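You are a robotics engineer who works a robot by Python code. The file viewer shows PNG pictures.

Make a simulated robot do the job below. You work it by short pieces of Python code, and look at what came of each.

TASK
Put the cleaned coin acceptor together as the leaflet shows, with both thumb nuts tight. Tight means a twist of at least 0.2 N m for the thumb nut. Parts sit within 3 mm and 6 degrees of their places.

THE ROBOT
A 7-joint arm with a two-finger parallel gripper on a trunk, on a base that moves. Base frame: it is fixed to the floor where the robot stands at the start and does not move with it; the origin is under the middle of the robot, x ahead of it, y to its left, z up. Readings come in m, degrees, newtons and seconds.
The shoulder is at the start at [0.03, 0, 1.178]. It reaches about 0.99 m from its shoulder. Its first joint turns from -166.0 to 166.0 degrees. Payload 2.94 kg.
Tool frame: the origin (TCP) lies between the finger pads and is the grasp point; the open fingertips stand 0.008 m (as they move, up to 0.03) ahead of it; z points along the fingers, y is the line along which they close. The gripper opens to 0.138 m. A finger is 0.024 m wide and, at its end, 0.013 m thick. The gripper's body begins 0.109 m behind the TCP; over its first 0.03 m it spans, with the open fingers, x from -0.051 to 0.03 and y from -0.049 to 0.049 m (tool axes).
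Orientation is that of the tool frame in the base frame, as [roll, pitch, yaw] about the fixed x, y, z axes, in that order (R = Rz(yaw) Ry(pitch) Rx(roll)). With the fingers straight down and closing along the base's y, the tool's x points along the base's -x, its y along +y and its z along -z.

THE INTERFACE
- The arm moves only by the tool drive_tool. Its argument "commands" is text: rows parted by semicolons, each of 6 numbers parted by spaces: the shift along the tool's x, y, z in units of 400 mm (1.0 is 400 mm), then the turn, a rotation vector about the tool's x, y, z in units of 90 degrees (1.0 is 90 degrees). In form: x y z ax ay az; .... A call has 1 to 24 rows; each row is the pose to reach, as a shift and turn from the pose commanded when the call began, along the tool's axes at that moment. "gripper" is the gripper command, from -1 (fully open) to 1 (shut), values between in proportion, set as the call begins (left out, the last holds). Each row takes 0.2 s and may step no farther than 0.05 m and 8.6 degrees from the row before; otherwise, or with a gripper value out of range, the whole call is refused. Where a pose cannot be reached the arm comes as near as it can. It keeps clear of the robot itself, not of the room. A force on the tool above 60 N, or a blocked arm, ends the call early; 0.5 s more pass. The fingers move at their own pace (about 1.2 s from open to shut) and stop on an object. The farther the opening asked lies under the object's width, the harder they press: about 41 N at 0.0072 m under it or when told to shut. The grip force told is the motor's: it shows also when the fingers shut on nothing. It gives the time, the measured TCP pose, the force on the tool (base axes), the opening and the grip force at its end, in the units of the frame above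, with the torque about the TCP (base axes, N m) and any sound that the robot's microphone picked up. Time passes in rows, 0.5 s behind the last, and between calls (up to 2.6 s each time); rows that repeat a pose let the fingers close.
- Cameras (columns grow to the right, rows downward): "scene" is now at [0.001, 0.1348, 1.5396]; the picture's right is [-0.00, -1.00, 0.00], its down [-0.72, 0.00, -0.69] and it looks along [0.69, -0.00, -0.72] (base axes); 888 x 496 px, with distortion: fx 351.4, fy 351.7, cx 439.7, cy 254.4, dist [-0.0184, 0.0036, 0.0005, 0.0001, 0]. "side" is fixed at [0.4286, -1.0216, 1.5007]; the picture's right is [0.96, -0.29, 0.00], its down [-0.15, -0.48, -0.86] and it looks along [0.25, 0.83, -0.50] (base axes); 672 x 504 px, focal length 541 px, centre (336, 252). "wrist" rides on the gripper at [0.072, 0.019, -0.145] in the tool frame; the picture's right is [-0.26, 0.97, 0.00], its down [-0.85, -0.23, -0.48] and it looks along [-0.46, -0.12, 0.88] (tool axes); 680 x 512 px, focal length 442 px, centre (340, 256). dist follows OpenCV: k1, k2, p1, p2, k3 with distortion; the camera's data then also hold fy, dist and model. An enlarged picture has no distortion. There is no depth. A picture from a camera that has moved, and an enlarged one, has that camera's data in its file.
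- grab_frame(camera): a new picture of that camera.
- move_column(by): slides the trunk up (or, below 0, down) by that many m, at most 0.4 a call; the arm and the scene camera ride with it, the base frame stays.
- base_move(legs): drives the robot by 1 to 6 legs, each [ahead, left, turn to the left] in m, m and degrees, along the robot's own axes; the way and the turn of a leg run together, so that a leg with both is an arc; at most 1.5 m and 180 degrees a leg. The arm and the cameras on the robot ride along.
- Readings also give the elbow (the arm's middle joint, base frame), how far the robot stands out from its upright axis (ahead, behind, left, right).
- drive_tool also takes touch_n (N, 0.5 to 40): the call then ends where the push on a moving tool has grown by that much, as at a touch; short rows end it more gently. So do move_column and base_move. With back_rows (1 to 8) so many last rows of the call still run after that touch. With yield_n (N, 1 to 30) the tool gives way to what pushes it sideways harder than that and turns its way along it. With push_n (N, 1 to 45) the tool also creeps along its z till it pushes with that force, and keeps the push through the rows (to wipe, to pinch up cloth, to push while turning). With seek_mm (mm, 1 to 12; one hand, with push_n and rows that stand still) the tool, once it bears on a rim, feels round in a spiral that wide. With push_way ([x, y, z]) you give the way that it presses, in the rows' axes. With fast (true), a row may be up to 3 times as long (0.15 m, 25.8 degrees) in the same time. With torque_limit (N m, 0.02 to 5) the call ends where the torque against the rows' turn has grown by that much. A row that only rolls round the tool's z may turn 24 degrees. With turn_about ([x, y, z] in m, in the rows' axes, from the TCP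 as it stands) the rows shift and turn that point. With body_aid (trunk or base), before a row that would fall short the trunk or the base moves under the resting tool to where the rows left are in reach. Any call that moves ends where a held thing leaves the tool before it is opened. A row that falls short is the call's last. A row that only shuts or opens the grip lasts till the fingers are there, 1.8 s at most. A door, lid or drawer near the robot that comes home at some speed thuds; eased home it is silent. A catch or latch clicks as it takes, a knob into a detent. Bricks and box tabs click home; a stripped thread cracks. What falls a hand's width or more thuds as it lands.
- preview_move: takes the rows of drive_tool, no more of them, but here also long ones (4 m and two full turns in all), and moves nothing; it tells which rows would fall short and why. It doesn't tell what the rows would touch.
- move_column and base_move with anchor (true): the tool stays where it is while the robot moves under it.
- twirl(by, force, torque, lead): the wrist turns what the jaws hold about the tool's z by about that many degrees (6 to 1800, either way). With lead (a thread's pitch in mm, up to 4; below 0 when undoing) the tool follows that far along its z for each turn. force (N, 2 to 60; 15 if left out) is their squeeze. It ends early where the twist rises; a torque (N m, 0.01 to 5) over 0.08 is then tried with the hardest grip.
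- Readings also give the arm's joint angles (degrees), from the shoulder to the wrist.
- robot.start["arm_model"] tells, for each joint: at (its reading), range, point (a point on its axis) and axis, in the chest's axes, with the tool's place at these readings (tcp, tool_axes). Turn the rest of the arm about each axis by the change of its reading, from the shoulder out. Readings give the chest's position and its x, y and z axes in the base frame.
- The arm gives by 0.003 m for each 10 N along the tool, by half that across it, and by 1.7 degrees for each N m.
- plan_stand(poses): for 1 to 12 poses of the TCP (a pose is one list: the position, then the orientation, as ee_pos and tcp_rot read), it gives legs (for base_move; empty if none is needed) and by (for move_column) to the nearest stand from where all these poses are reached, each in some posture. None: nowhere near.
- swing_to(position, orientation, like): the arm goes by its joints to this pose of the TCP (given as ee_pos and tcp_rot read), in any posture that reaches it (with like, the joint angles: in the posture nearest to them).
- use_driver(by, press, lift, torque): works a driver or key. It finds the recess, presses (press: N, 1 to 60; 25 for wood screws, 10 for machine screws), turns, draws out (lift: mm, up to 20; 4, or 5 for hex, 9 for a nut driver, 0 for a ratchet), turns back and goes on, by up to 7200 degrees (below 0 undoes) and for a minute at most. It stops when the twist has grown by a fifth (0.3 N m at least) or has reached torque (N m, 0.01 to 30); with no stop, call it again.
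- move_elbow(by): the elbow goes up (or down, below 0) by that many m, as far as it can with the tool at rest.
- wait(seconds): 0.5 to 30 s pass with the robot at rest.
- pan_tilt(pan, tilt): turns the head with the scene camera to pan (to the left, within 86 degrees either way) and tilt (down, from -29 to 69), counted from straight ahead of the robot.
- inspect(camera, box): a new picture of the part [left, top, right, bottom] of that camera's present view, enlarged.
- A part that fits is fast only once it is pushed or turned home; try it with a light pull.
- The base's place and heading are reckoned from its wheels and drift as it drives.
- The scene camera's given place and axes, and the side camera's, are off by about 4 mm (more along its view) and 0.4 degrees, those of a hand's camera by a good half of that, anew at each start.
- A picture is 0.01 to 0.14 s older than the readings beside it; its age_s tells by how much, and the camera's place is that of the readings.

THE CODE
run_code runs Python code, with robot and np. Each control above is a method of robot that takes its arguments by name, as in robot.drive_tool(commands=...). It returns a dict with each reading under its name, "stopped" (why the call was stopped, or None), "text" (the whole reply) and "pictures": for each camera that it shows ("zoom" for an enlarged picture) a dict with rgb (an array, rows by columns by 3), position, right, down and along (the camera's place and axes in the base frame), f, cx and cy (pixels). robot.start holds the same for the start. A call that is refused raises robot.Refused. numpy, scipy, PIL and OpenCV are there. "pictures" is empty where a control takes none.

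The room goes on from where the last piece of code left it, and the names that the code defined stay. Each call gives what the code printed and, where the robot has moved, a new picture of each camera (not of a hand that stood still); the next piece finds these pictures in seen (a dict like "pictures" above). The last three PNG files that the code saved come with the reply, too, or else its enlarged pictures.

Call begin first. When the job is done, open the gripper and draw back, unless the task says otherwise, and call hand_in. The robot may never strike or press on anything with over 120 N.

Request:
begin()

```text
The code runs in /workdir/runs/start0.
time: 0.0
ee_pos: [0.2471, -0.2419, 1.0902]
tcp_rot: [-180.0, 0.1, -179.9]
wrist_force: [0.2, -0.3, 0.7]
torque: [0.03, 0.01, -0.01]
gripper_width: 0.1382
grip_force: 0.0
joint angles: [42.1, -2.2, -5.8, 128.0, -0.3, 54.1, -47.8]
elbow: [0.0429, -0.0173, 1.5373]
trunk travel left (down, up): [-0.399, 0.055]
robot x, y, heading: [0.0021, -0.0005, -0.0]
stands out: [0.299, 0.283, 0.283, 0.334]
chest position: [-0.0003, 0.0005, 1.1772]
chest axes: [[1.0, 0.0, 0.0], [0.0, 1.0, 0.0], [0.0, 0.0, 1.0]]
head pan, tilt: [-0.1, 46.3]
at 0 s; pictures: scene, wrist, side
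```

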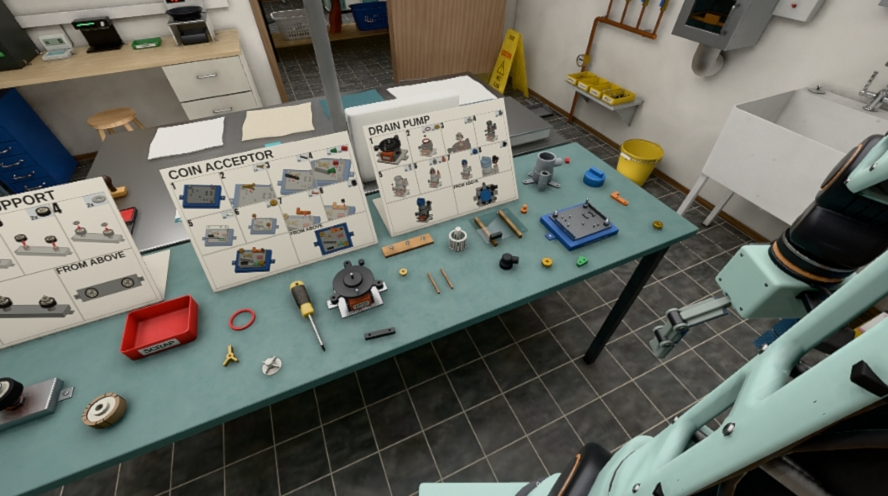

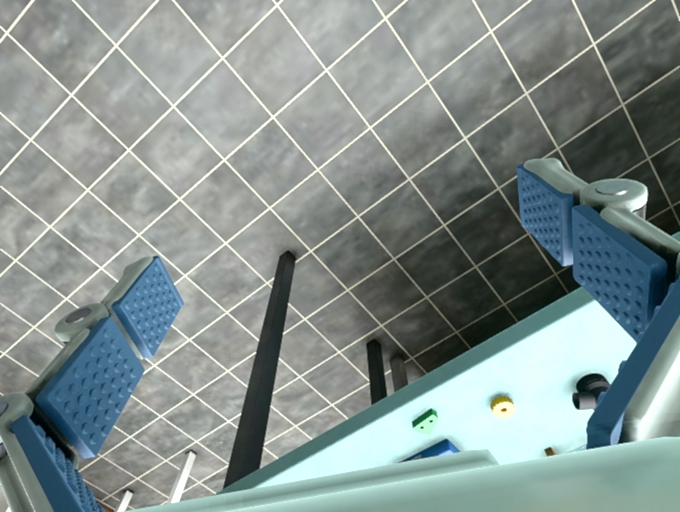

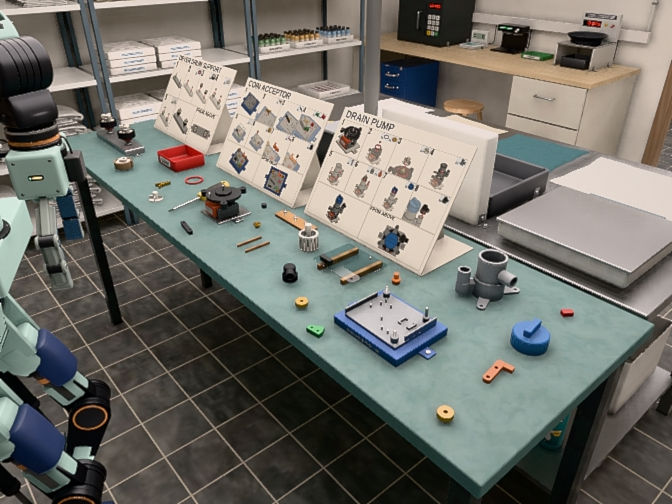

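```python
r=robot.inspect(camera="scene", box=[155,125,385,295])
print(r['text'])
from PIL import Image
def sv(r,name):
    p=r['pictures']; p=list(p.values())[0]
    Image.fromarray(p['rgb']).save(name); return p
p=sv(r,'a.png'); print(p['rgb'].shape, {k:v for k,v in p.items() if k!='rgb'})
r=robot.inspect(camera="scene", box=[500,130,690,280]); sv(r,'b.png')
r=robot.inspect(camera="side", box=[270,220,600,440]); sv(r,'c.png')
print(robot.start.keys()); print(robot.start['arm_model'])
```

```text
2.90 times; it has an f, cx and cy of its own
(498, 888, 3) {'position': array([1.0000e-03, 1.3480e-01, 1.5396e+00]), 'right': array([-0.0026, -1.    ,  0.    ]), 'down': array([-0.7233,  0.0019, -0.6905]), 'along': array([ 0.6905, -0.0018, -0.7233]), 'f': 1017.9, 'cx': 941.0, 'cy': 379.6, 'age_s': 0.049}
dict_keys(['stopped', 'text', 'time', 'ee_pos', 'tcp_rot', 'wrist_force', 'torque', 'gripper_width', 'grip_force', 'joint angles', 'elbow', 'trunk travel left (down, up)', 'robot x, y, heading', 'stands out', 'chest position', 'chest axes', 'head pan, tilt', 'pictures', 'arm_model'])
{'at': [42.14, -2.16, -5.78, 128.01, -0.28, 54.14, -47.77], 'range': [[-164.0, 164.0], [-84.0, 118.0], [-147.0, 147.0], [2.0, 147.0], [-164.0, 164.0], [-115.0, 115.0], [-172.0, 172.0]], 'point': [[0.03, 0.0, -0.14], [0.03, 0.0, 0.0], [0.027, 0.0027, 0.1079], [0.0428, -0.0163, 0.361], [0.1172, -0.0984, 0.3231], [0.2469, -0.2412, 0.1837], [0.2469, -0.2412, 0.1137]], 'axis': [[0.0, 0.0, -1.0], [0.671, 0.7415, 0.0], [-0.028, 0.0253, 0.9993], [0.7422, 0.6701, 0.0038], [0.5448, -0.6001, -0.5858], [0.7403, 0.6722, -0.0001], [0.0, -0.0001, -1.0]], 'slides': [False, False, False, False, False, False, False], 'tcp': [0.2468, -0.2413, -0.0883], 'tool_axes': [[-1.0, -0.0001, 0.0], [-0.0001, 1.0, -0.0001], [0.0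, -0.0001, -1.0]]}
at 0 s; pictures: a.png, b.png, c.png
```

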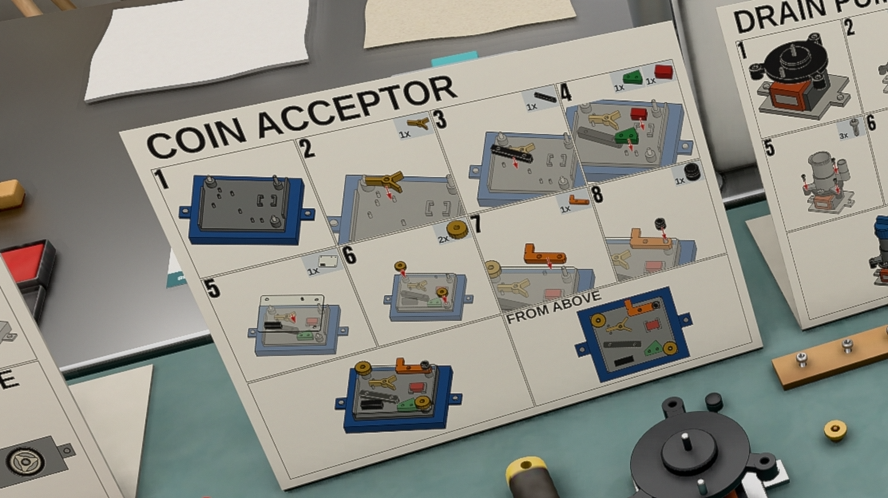

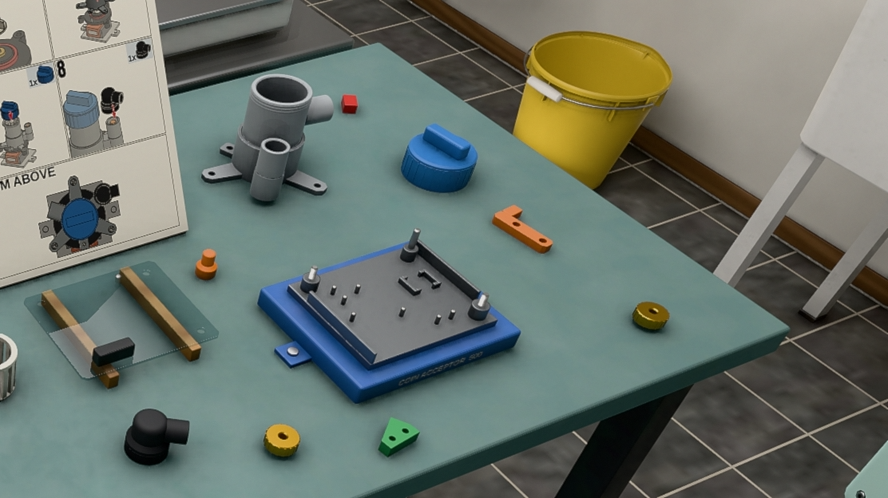

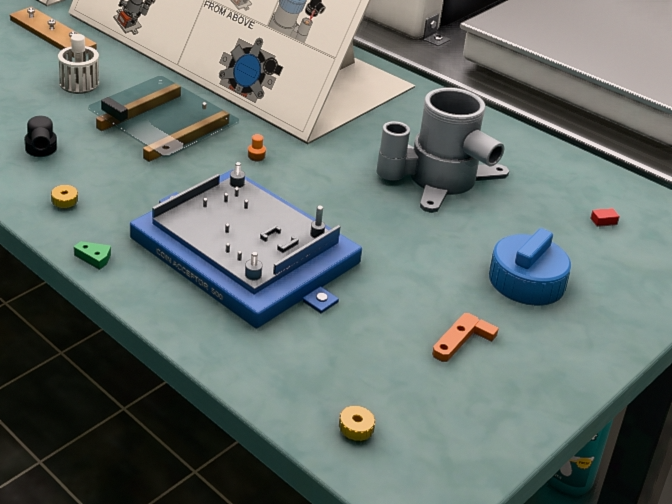

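```python
r=robot.inspect(camera="scene", box=[165,150,275,215]); sv(r,'a.png')
r=robot.inspect(camera="scene", box=[255,135,365,200]); sv(r,'b.png')
r=robot.inspect(camera="scene", box=[185,195,295,260]); sv(r,'c.png')
```

```text
at 0 s; pictures: a.png, b.png, c.png
```

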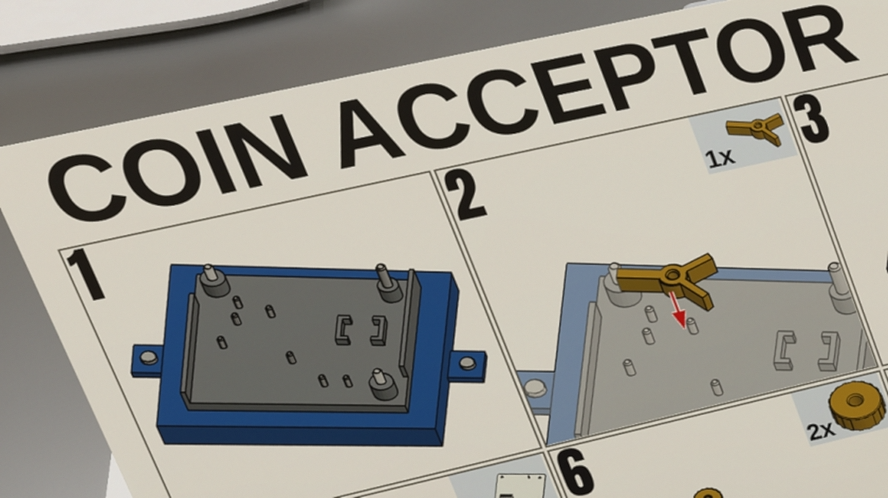

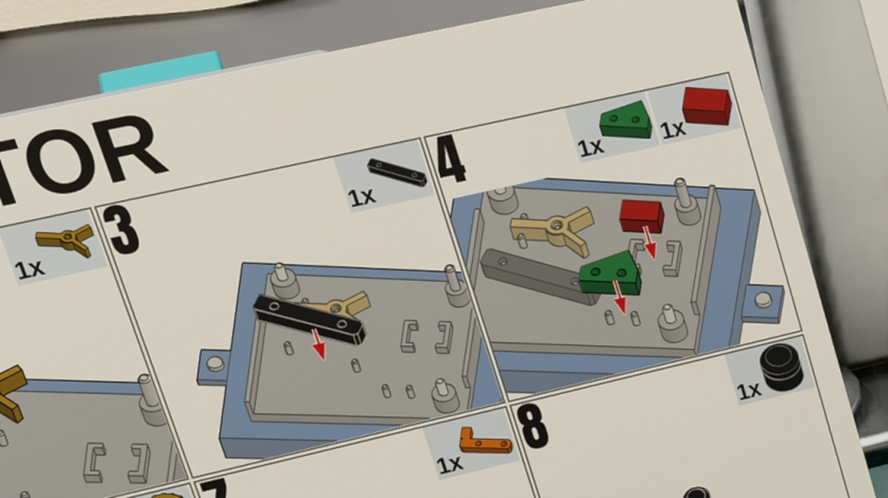

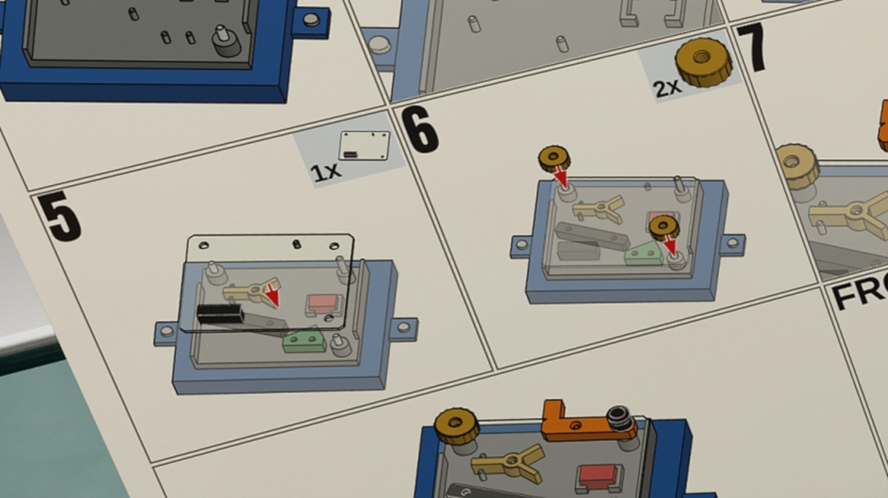

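```python
r=robot.inspect(camera="scene", box=[265,175,375,240]); sv(r,'a.png')
r=robot.inspect(camera="scene", box=[220,215,370,285]); sv(r,'b.png')
r=robot.inspect(camera="scene", box=[210,220,480,390]); sv(r,'c.png')
```

```text
at 0 s; pictures: a.png, b.png, c.png
```

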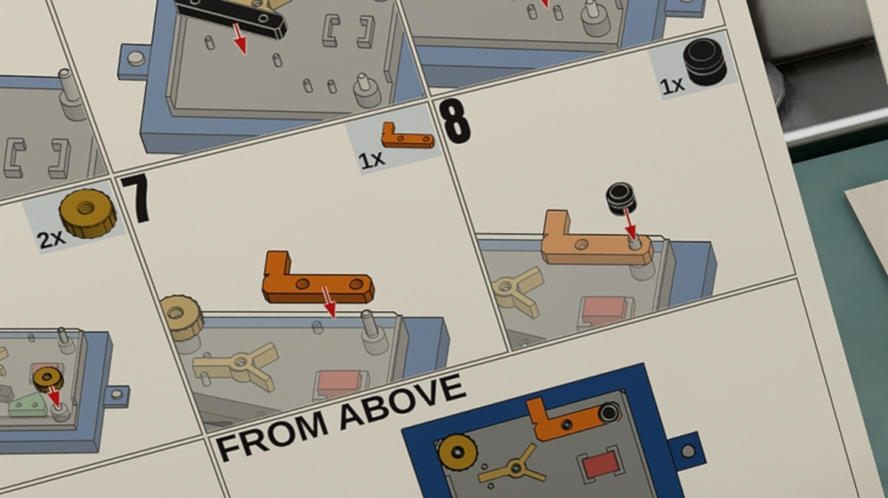

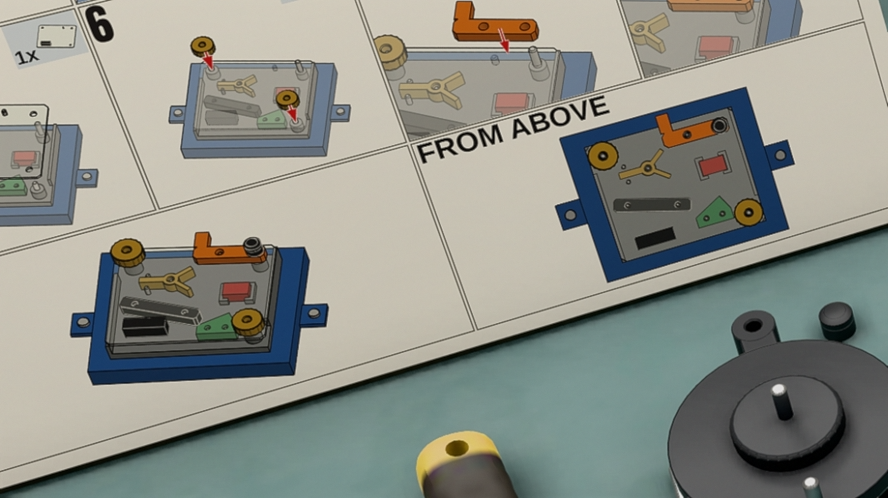

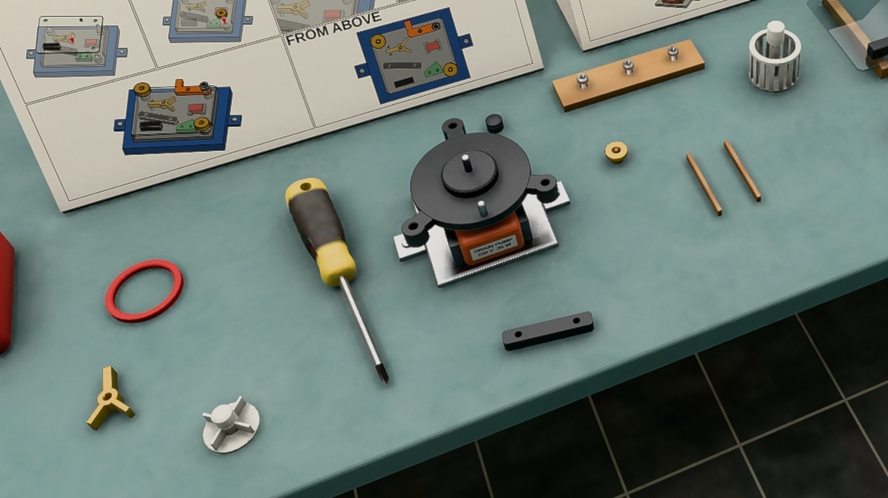

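```python
import cv2
from scipy.spatial.transform import Rotation as Rot
np.set_printoptions(precision=4,suppress=True,linewidth=160)
S0=robot.start['pictures']
for k in S0: print(k,{a:b for a,b in S0[k].items() if a!='rgb'})
def ray(p,u,v):
    f=p['f']; fy=p.get('fy',f)
    if p.get('dist') is not None:
        K=np.array([[f,0,p['cx']],[0,fy,p['cy']],[0,0,1]])
        x,y=cv2.undistortPoints(np.array([[[u,v]]],float),K,np.array(p['dist'],float))[0,0]
    else: x,y=(u-p['cx'])/f,(v-p['cy'])/fy
    d=np.array(p['along'])+x*np.array(p['right'])+y*np.array(p['down'])
    return np.array(p['position']),d/np.linalg.norm(d)
def tri(*obs):
    A=np.zeros((3,3));b=np.zeros(3);rs=[]
    for p,u,v in obs:
        o,d=ray(p,u,v);M=np.eye(3)-np.outer(d,d);A+=M;b+=M@o;rs.append((o,M))
    X=np.linalg.solve(A,b)
    return X,[float(np.linalg.norm(M@(X-o))) for o,M in rs]
def onz(p,u,v,z):
    o,d=ray(p,u,v);return o+d*(z-o[2])/d[2]
def proj(p,X):
    X=np.array(X)-p['position'];z=X@p['along']
    return np.array([p['cx']+p['f']*(X@p['right'])/z,p['cy']+p.get('fy',p['f'])*(X@p['down'])/z])
sc,sd=S0['scene'],S0['side']
for n,a,b in [('nut1',(547,261.5),(301.5,301)),('nut2',(657.5,224),(445,411)),('red',(567,160),(567,312)),('green',(582,260),(316,329)),('corner',(697,229),(485,485)),('rail',(379.5,332),(187,227)),('cradle',(230,355),(163,183)),('cap',(360.5,261),(264,205))]:
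    print(n,tri((sc,*a),(sd,*b)))
```

```text
scene {'position': array([0.001 , 0.1348, 1.5396]), 'right': array([-0.0026, -1.    ,  0.    ]), 'down': array([-0.7233,  0.0019, -0.6905]), 'along': array([ 0.6905, -0.0018, -0.7233]), 'f': 351.4, 'cx': 439.7, 'cy': 254.4, 'fy': 351.7, 'dist': array([-0.0184,  0.0036,  0.0005,  0.0001,  0.    ]), 'model': 'radial', 'age_s': 0.049}
wrist {'position': array([ 0.1756, -0.221 ,  1.235 ]), 'right': array([0.2626, 0.9649, 0.0008]), 'down': array([ 0.8483, -0.2312,  0.4763]), 'along': array([ 0.4598, -0.1243, -0.8793]), 'f': 442.3, 'cx': 340.0, 'cy': 256.0, 'age_s': 0.048}
side {'position': array([ 0.4286, -1.0216,  1.5007]), 'right': array([ 0.9566, -0.2913,  0.    ]), 'down': array([-0.1466, -0.4813, -0.8642]), 'along': array([ 0.2518,  0.8267, -0.5031]), 'f': 540.7, 'cx': 336.0, 'cy': 252.0, 'age_s': 0.038}
nut1 (array([ 0.6211, -0.1467,  0.8649]), [0.0016895808214649668, 0.0016895808214649642])
nut2 (array([ 0.7632, -0.499 ,  0.8684]), [0.0006756784650939743, 0.0006756784650936842])
red (array([ 1.1179, -0.3276,  0.8606]), [0.0006113028250338556, 0.0006113028250341962])
green (array([ 0.6264, -0.2406,  0.8638]), [0.0011253992033668817, 0.0011253992033669303])
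corner (array([ 0.7618, -0.6232,  0.8517]), [0.0019006463851792355, 0.0019006463851792184])
rail (array([0.4192, 0.2688, 0.8555]), [0.0029739191194425086, 0.002973919119442358])
cradle (array([0.3662, 0.584 , 0.8544]), [0.0053147289373960335, 0.005314728937396037])
cap (array([0.6337, 0.3438, 0.855 ]), [0.002042576515166518, 0.002042576515166376])
at 0 s; pictures: none, as the robot has not moved
```

```python
def ortho(p,c,size,z,res,ang=0):
    # image: up = direction ang (deg from +x), right = its right ; centre c (x,y)
    w,h=size; W=int(w/res);H=int(h/res)
    a=np.radians(ang); up=np.array([np.cos(a),np.sin(a)]); rt=np.array([np.sin(a),-np.cos(a)])
    uu,vv=np.meshgrid((np.arange(W)-W/2)*res,(H/2-np.arange(H))*res)
    X=np.stack([c[0]+uu*rt[0]+vv*up[0],c[1]+uu*rt[1]+vv*up[1],np.full_like(uu,z)],-1)-p['position']
    zz=X@p['along']; x=X@p['right']/zz; y=X@p['down']/zz
    if p.get('dist') is not None:
        k1,k2,p1,p2,k3=p['dist']; r2=x*x+y*y; k=1+k1*r2+k2*r2*r2
        x,y=x*k+2*p1*x*y+p2*(r2+2*x*x), y*k+p1*(r2+2*y*y)+2*p2*x*y
    mx=(p['cx']+p['f']*x).astype(np.float32); my=(p['cy']+p.get('fy',p['f'])*y).astype(np.float32)
    return cv2.remap(p['rgb'],mx,my,cv2.INTER_CUBIC)
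im=ortho(sc,(0.55,0.2),(2.0,1.3),0.852,0.002)
for x in np.arange(0,1.3,0.2):
    v=int(325-(x-0.55)/0.002); cv2.line(im,(0,v),(1000,v),(255,255,0),1); cv2.putText(im,'%.1f'%x,(2,v-2),0,0.4,(255,255,0))
for y in np.arange(-0.6,1.2,0.2):
    u=int(500-(y-0.2)/0.002); cv2.line(im,(u,0),(u,650),(255,255,0),1); cv2.putText(im,'%.1f'%y,(u+2,10),0,0.4,(255,255,0))
Image.fromarray(im).save('a.png')
a=onz(sc,697,229,0.852);b=onz(sc,350,365,0.852);c=onz(sc,30,485,0.852);print(a,b,c,np.degrees(np.arctan2(*(c-a)[[1,0]])))
```

```text
[ 0.7588 -0.6222  0.852 ] [0.3394 0.321  0.852 ] [0.1226 0.8257 0.852 ] 113.71845249560906
at 0 s; pictures: a.png
```

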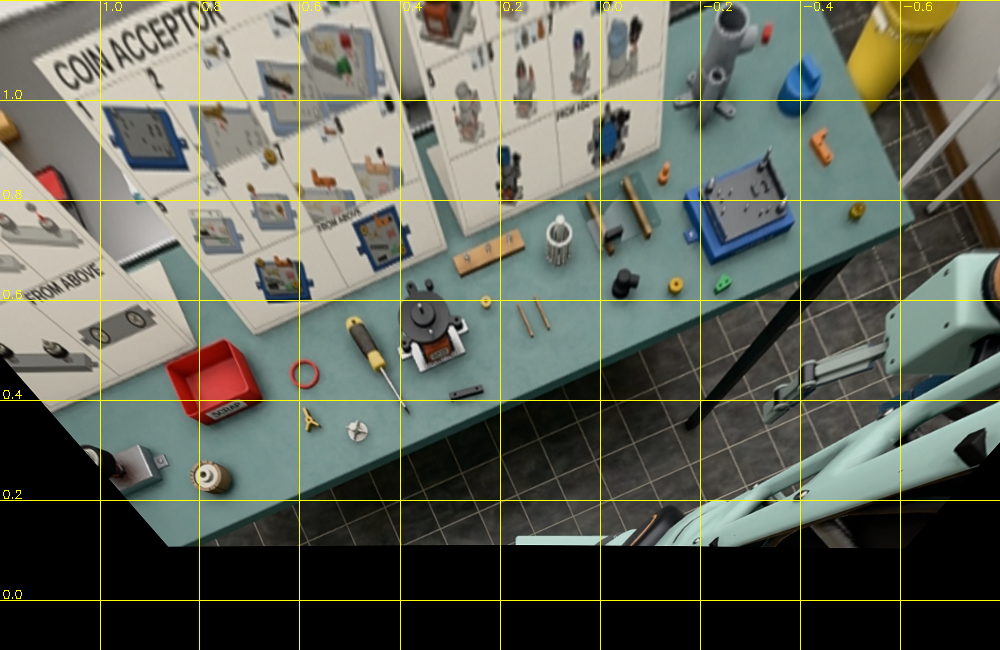

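```python
r=robot.pan_tilt(pan=-70,tilt=55); print(r['text']); sv(robot.grab_frame(camera='scene'),'a.png')
r=robot.pan_tilt(pan=75,tilt=50); sv(robot.grab_frame(camera='scene'),'b.png')
r=robot.pan_tilt(pan=42,tilt=40)
```

```text
time: 1.8
ee_pos: [0.2471, -0.242, 1.0902]
tcp_rot: [-180.0, 0.1, -179.9]
wrist_force: [0.0, -0.1, 0.0]
torque: [-0.03, 0.0, 0.0]
gripper_width: 0.1382
grip_force: 0.0
joint angles: [42.1, -2.2, -5.8, 128.0, -0.3, 54.1, -47.8]
elbow: [0.0429, -0.0173, 1.5373]
trunk travel left (down, up): [-0.399, 0.055]
robot x, y, heading: [0.0021, -0.0005, -0.0]
stands out: [0.299, 0.283, 0.283, 0.334]
chest position: [-0.0003, 0.0005, 1.1772]
chest axes: [[1.0, 0.0, 0.0], [0.0, 1.0, 0.0], [0.0, 0.0, 1.0]]
head pan, tilt: [-70.0, 54.9]
at 6 s; pictures: scene, wrist, side, a.png, b.png
```

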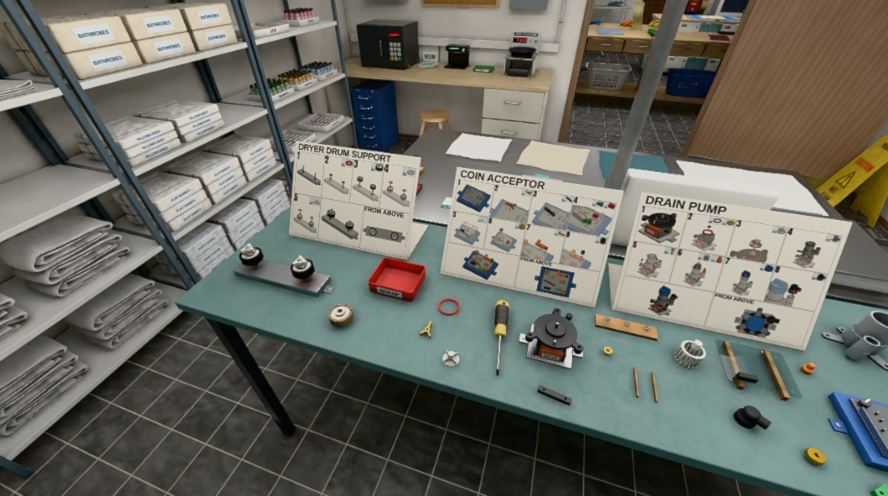

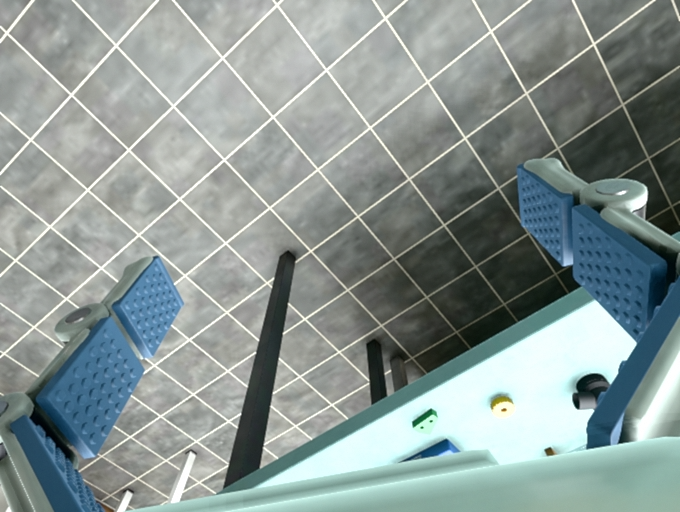

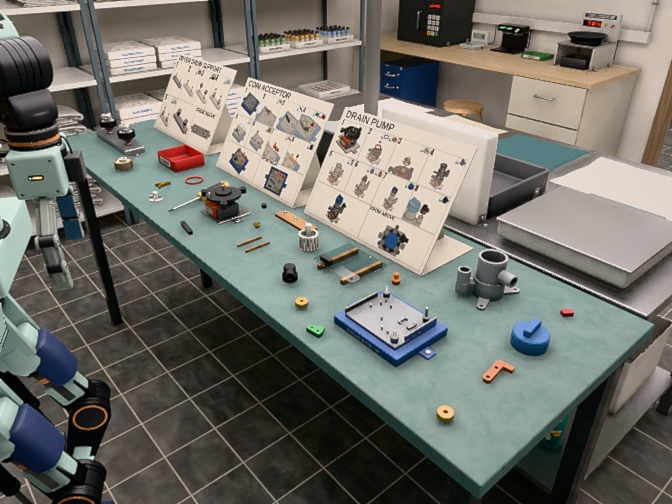

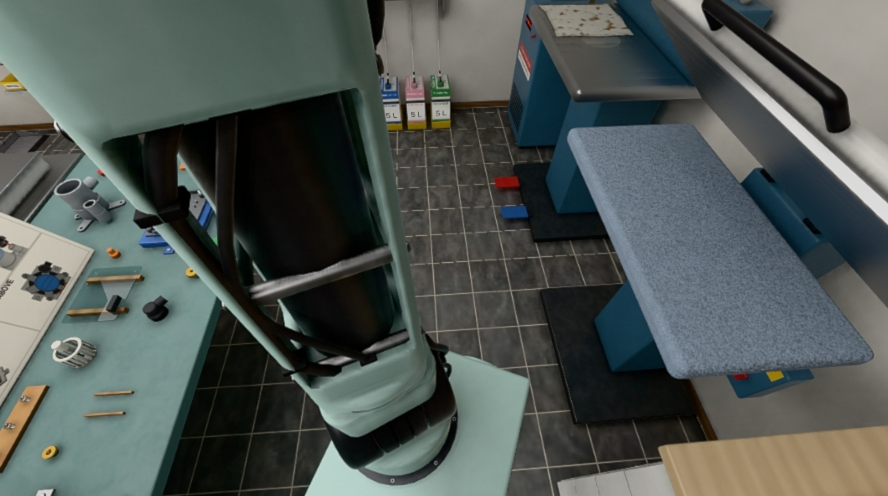

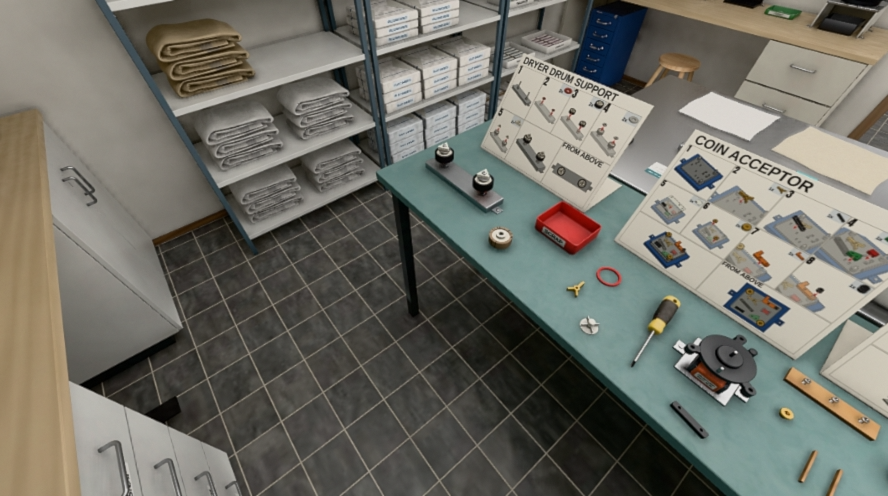

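```python
r=robot.inspect(camera="scene", box=[505,255,615,305]); sv(r,'a.png')
r=robot.inspect(camera="scene", box=[610,185,860,350]); sv(r,'b.png')
r=robot.inspect(camera="scene", box=[280,135,430,260]); sv(r,'c.png')
```

```text
at 6 s; pictures: a.png, b.png, c.png
```

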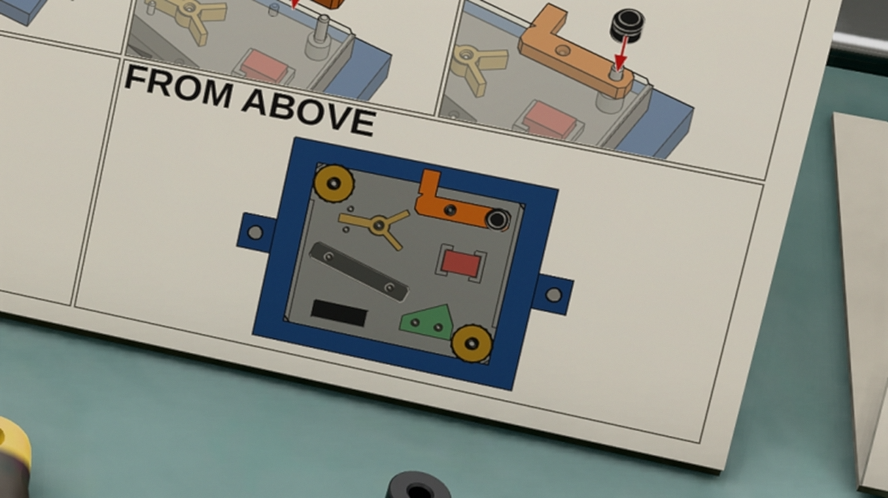

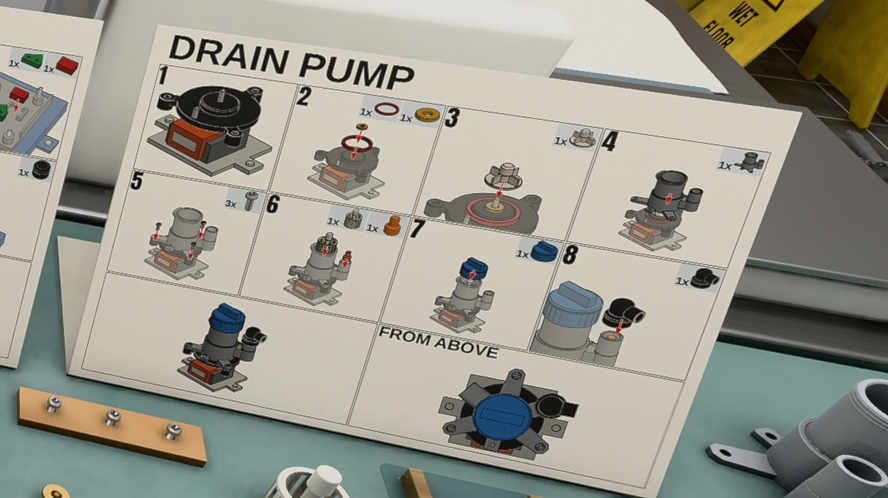

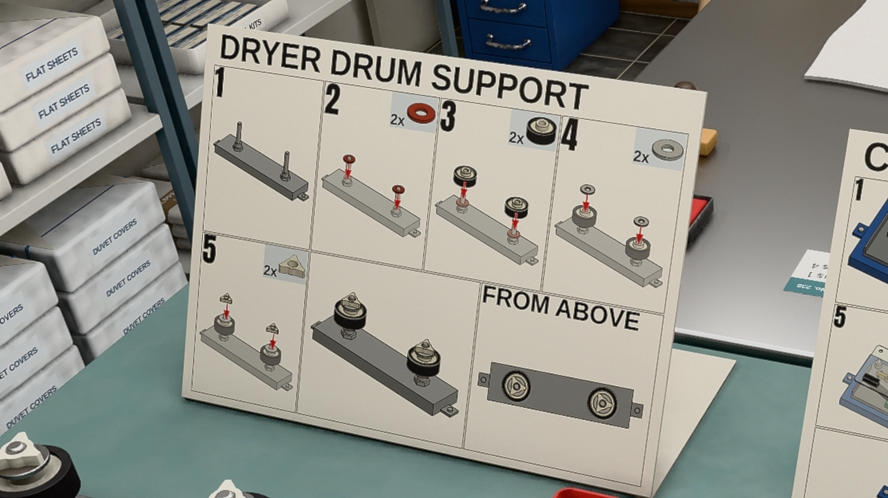

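```python
import pickle
ST={'r':None}
def upd(r):
    if 'ee_pos' in r: ST['r']=r
    return r
def pose(r=None):
    r=r or ST['r']
    return np.array(r['ee_pos'],float),Rot.from_euler('xyz',r['tcp_rot'],degrees=True).as_matrix()
def Rz(a): return Rot.from_euler('z',a,degrees=True).as_matrix()
def Rdown(psi): return Rz(psi)@np.diag([-1.,1,-1])
def psi_of(R): return np.degrees(np.arctan2(-R[1,0],-R[0,0]))
def brief(r=None):
    r=r or ST['r']; p,R=pose(r)
    print('t%.0f'%r['time'],'p',p,'psi %.1f'%psi_of(R),'zaxis',R[:2,2],'F',r['wrist_force'],'T',r['torque'],'w',r['gripper_width'],'gf',r['grip_force'],'stop',r['stopped'])
def extra(r):
    keys=('time:','ee_pos','tcp_rot','wrist_force','torque:','gripper_width','grip_force','joint angles','elbow','trunk travel','robot x','stands out','chest','head pan')
    t=[l for l in r['text'].split('\n') if not l.startswith(keys)]
    if t: print('  >>',' | '.join(t))
def rows_to(p0,R0,p1,R1,step=0.03,astep=7.5,hold=0):
    d=R0.T@(np.array(p1)-p0); rv=Rot.from_matrix(R0.T@R1).as_rotvec(degrees=True)
    n=max(1,int(np.ceil(max(np.linalg.norm(d)/step,np.linalg.norm(rv)/astep)-1e-9)))
    return [np.r_[d*i/n/0.4,rv*i/n/90] for i in list(range(1,n+1))+[n]*hold]
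def fmt(rows): return '; '.join(' '.join('%.6f'%x for x in r) for r in rows)
def drive(rows,**k):
    r=upd(robot.drive_tool(commands=fmt(rows),**k)); extra(r); return r
print(robot.plan_stand(poses=[[1.118,-0.328,0.88,180,0,180+20],[0.77,-0.27,0.9,180,0,200],[0.77,-0.04,0.9,180,0,200]]))
r=upd(robot.base_move(legs=[[0,0,23.7],[0.04,-0.5,0]])); print(r['text'])
r=upd(robot.pan_tilt(pan=-10,tilt=50))
```

```text
{'stopped': None, 'text': 'legs: [[0.45, -0.375, 0.0]]\nby: 0.0', 'legs': [[0.45, -0.375, 0.0]], 'by': 0.0, 'pictures': {}}
time: 12.0
ee_pos: [0.5581, -0.5636, 1.091]
tcp_rot: [-180.0, -0.1, -156.4]
wrist_force: [-0.7, -0.9, 0.2]
torque: [0.01, 0.0, 0.02]
gripper_width: 0.1382
grip_force: 0.0
joint angles: [42.1, -2.1, -5.8, 128.0, -0.3, 54.2, -47.8]
elbow: [0.281, -0.4389, 1.5397]
trunk travel left (down, up): [-0.399, 0.055]
robot x, y, heading: [0.2361, -0.4429, 23.9]
stands out: [0.299, 0.283, 0.299, 0.334]
chest position: [0.2346, -0.441, 1.1791]
chest axes: [[0.9162, 0.4007, -0.0001], [-0.4007, 0.9162, -0.0003], [0.0, 0.0003, 1.0]]
head pan, tilt: [42.1, 40.0]
at 14 s; pictures: scene, wrist, side
```

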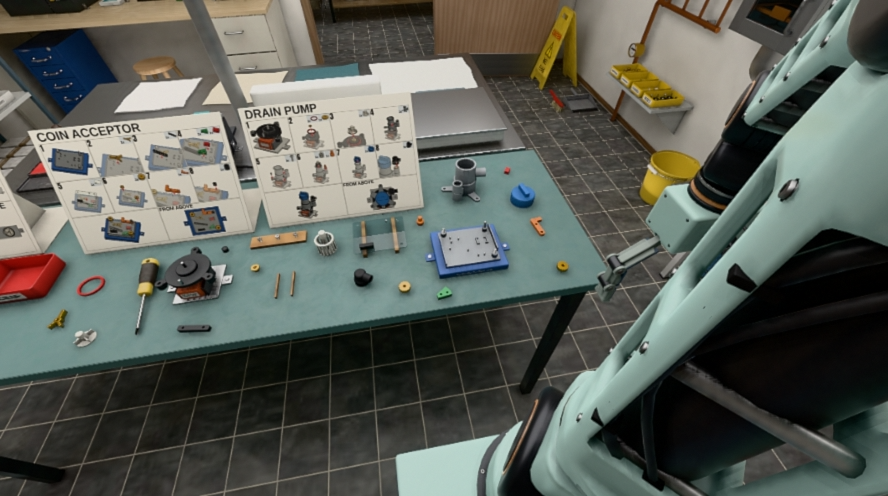

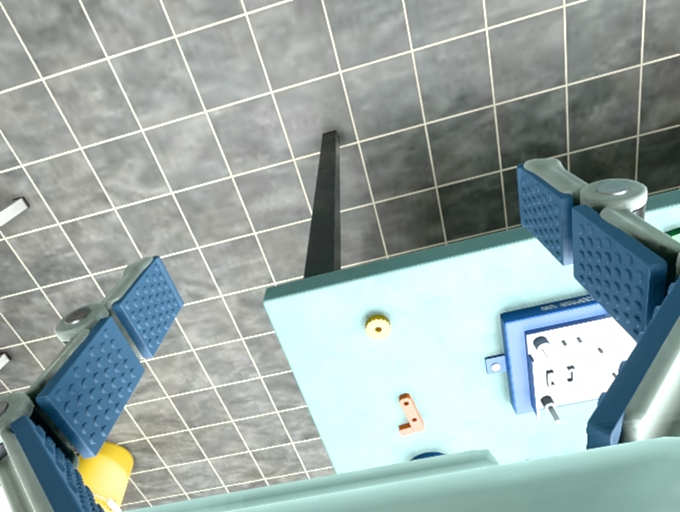

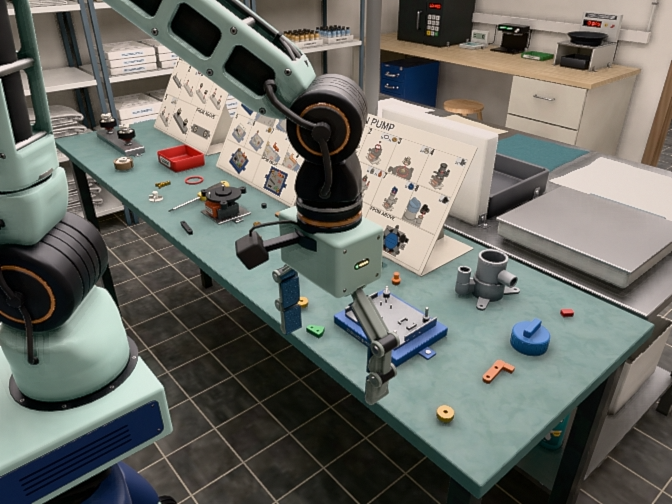

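```python
def move(p1,R1=None,step=0.03,astep=7.5,fine=0,quiet=False,**k):
    p0,R0=pose()
    if R1 is None: R1=R0
    elif np.isscalar(R1): R1=Rdown(R1)
    p1=np.array(p1,float)
    while True:
        p0,R0=pose()
        rows=rows_to(p0,R0,p1,R1,step,astep)
        last=len(rows)<=23
        rows=rows+[rows[-1]] if last else rows[:24]
        r=drive(rows,**k)
        if r['stopped'] or last: break
    for i in range(fine):
        if r['stopped']: break
        p0,R0=pose()
        if np.linalg.norm(p1-p0)<0.00025 and np.degrees(Rot.from_matrix(R0.T@R1).magnitude())<0.15: break
        r=drive(rows_to(p0,R0,p1,R1,step,astep,hold=1))
    if not quiet: brief(r)
    return r
def shot(cam='wrist',box=None,name=None):
    r=robot.inspect(camera=cam,box=box) if box is not None else robot.grab_frame(camera=cam)
    p=list(r['pictures'].values())[0]; p=dict(p)
    p['tcp'],p['R']=pose()
    if name: Image.fromarray(p['rgb']).save(name)
    return p
r=move([0.76,-0.275,1.06],24)
r=move([0.76,-0.275,0.97],24,fine=2)
print(r['text'])
print({k:v for k,v in r.items() if k not in('pictures','text')})
```

```text
>> joints allow a turn about the tool's z of: [220.0, -210.0]
t17 p [ 0.7592 -0.2741  1.0594] psi 24.2 zaxis [ 0.0023 -0.0009] F [-0.2, 0.6, -0.3] T [0.03, 0.01, 0.0] w 0.1382 gf 0.0 stop None
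  >> joints allow a turn about the tool's z of: [220.0, -210.0]
  >> joints allow a turn about the tool's z of: [220.0, -210.0]
  >> joints allow a turn about the tool's z of: [220.0, -210.0]
t19 p [ 0.7597 -0.2753  0.9691] psi 24.1 zaxis [-0.0041 -0.0037] F [-0.2, -0.4, 0.5] T [0.0, -0.03, 0.02] w 0.1382 gf 0.1 stop None
time: 19.0
ee_pos: [0.7597, -0.2753, 0.9691]
tcp_rot: [-179.9, -0.3, -155.9]
wrist_force: [-0.2, -0.4, 0.5]
torque: [0.0, -0.03, 0.02]
gripper_width: 0.1382
grip_force: 0.1
joint angles: [12.0, 36.2, 7.8, 95.9, -6.3, 48.6, -1.9]
elbow: [0.4984, -0.3769, 1.4482]
joints allow a turn about the tool's z of: [220.0, -210.0]
trunk travel left (down, up): [-0.399, 0.055]
robot x, y, heading: [0.2362, -0.443, 23.9]
stands out: [0.6, 0.283, 0.283, 0.283]
chest position: [0.2358, -0.4415, 1.1783]
chest axes: [[0.9162, 0.4007, 0.0002], [-0.4007, 0.9162, 0.0001], [-0.0001, -0.0002, 1.0]]
head pan, tilt: [-10.0, 50.1]
{'stopped': None, 'time': 19.0, 'ee_pos': [0.7597, -0.2753, 0.9691], 'tcp_rot': [-179.9, -0.3, -155.9], 'wrist_force': [-0.2, -0.4, 0.5], 'torque': [0.0, -0.03, 0.02], 'gripper_width': 0.1382, 'grip_force': 0.1, 'joint angles': [12.0, 36.2, 7.8, 95.9, -6.3, 48.6, -1.9], 'elbow': [0.4984, -0.3769, 1.4482], "joints allow a turn about the tool's z of": [220.0, -210.0], 'trunk travel left (down, up)': [-0.399, 0.055], 'robot x, y, heading': [0.2362, -0.443, 23.9], 'stands out': [0.6, 0.283, 0.283, 0.283], 'chest position': [0.2358, -0.4415, 1.1783], 'chest axes': [[0.9162, 0.4007, 0.0002], [-0.4007, 0.9162, 0.0001], [-0.0001, -0.0002, 1.0]], 'head pan, tilt': [-10.0, 50.1]}
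at 19 s; pictures: scene, wrist, side
```

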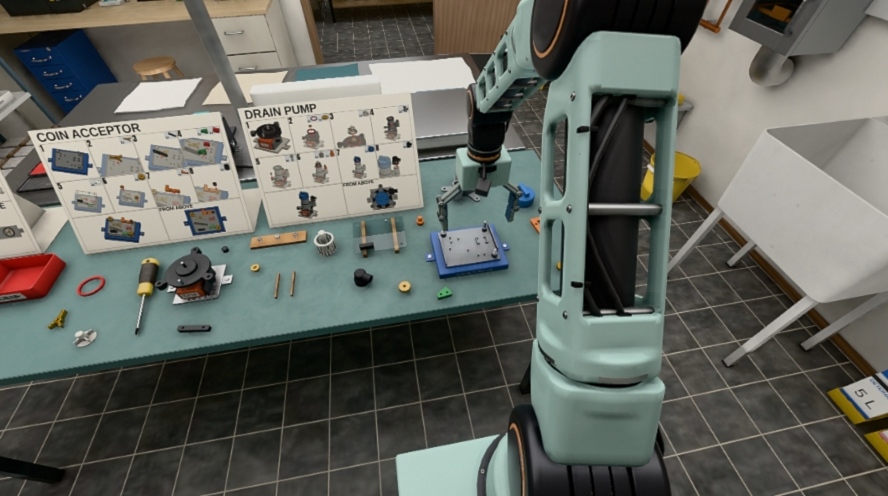

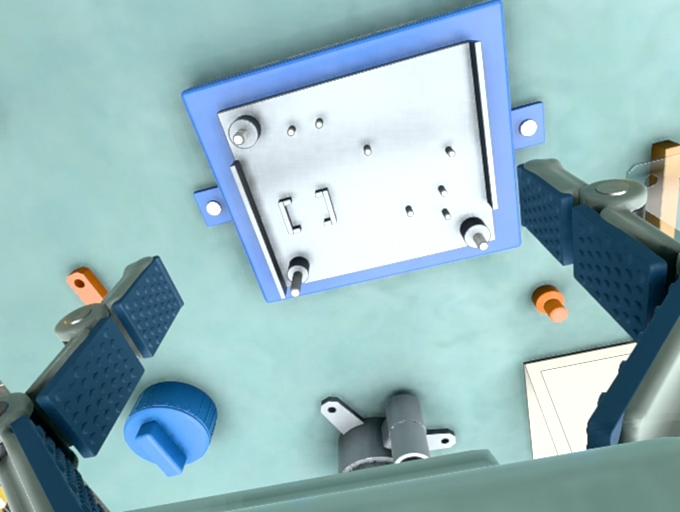

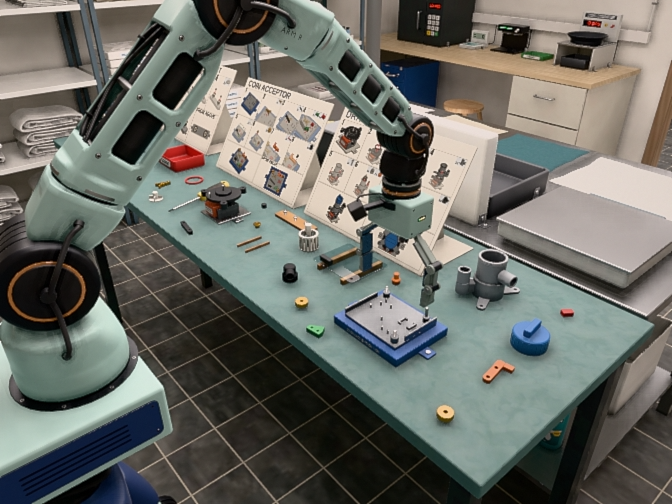

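```python
def extra(r):
    keys=('time:','ee_pos','tcp_rot','wrist_force','torque:','gripper_width','grip_force','joint angles','elbow','trunk travel','robot x','stands out','chest','head pan','joints allow')
    t=[l for l in r['text'].split('\n') if not l.startswith(keys)]
    if t: print('  >>',' | '.join(t))
def zoom_at(X,half=60,name=None,cam='wrist',asp=680/512):
    p=shot(cam)
    u,v=proj(p,X); H,W=p['rgb'].shape[:2]; asp=W/H
    hw=half*asp
    u=np.clip(u,hw,W-hw); v=np.clip(v,half,H-half)
    return shot(cam,[int(round(u-hw)),int(round(v-half)),int(round(u+hw)),int(round(v+half))],name)
V={}
V[0]=shot('wrist',[190,30,530,310],'a.png')
print({k:v for k,v in V[0].items() if k!='rgb'})
p=V[0]; print(p['R'].T@(p['position']-p['tcp']), p['R'].T@p['right'],p['R'].T@p['down'],p['R'].T@p['along'])
for i in range(3):
    p=shot('wrist'); print(p['position'],p['along'])
for i in range(4):
    r=upd(robot.wait(seconds=0.5)); brief(r)
    p=shot('wrist'); print(p['position'],p['along'])
V[1]=shot('wrist',[200,95,350,305],'b.png')
V[2]=shot('wrist',[350,120,510,260],'c.png')
```

```text
{'position': array([ 0.6871, -0.2863,  1.1151]), 'right': array([-0.1561,  0.9878, -0.0025]), 'down': array([0.8712, 0.1388, 0.4709]), 'along': array([ 0.4655,  0.0713, -0.8822]), 'f': 808.8, 'cx': 303.4, 'cy': 413.3, 'age_s': 0.036, 'tcp': array([ 0.7597, -0.2753,  0.9691]), 'R': array([[-0.9128, -0.4083, -0.0041],
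       [-0.4083,  0.9128, -0.0037],
       [ 0.0052, -0.0017, -1.    ]])}
[ 0.0715  0.0193 -0.1457] [-0.2609  0.9654 -0.0006] [-0.8495 -0.2299 -0.475 ] [-0.4587 -0.1235  0.88  ]
[ 0.6871 -0.2863  1.1151] [ 0.4655  0.0713 -0.8822]
[ 0.6871 -0.2863  1.1151] [ 0.4655  0.0713 -0.8822]
[ 0.6871 -0.2863  1.1151] [ 0.4655  0.0713 -0.8822]
t20 p [ 0.7597 -0.2753  0.9689] psi 24.1 zaxis [-0.0073 -0.0052] F [0.4, -0.4, 0.2] T [-0.03, -0.02, 0.0] w 0.1382 gf 0.1 stop None
[ 0.6871 -0.2863  1.115 ] [ 0.4654  0.0711 -0.8823]
t20 p [ 0.7597 -0.2753  0.9689] psi 24.1 zaxis [-0.0041 -0.0037] F [-0.2, 0.5, -0.2] T [0.03, -0.03, -0.02] w 0.1382 gf 0.0 stop None
[ 0.687  -0.2863  1.115 ] [ 0.4654  0.0712 -0.8823]
t20 p [ 0.7597 -0.2753  0.9689] psi 24.1 zaxis [-0.0041 -0.0037] F [-0.2, 0.4, 0.3] T [0.05, 0.05, 0.02] w 0.1382 gf 0.0 stop None
[ 0.6871 -0.2863  1.115 ] [ 0.4655  0.0711 -0.8823]
t21 p [ 0.7597 -0.2753  0.9689] psi 24.1 zaxis [-0.0041 -0.0037] F [0.7, 0.0, 0.3] T [0.03, 0.02, 0.03] w 0.1382 gf 0.1 stop None
[ 0.6871 -0.2863  1.115 ] [ 0.4654  0.0711 -0.8823]
at 21 s; pictures: scene, wrist, side, a.png, b.png, c.png
```

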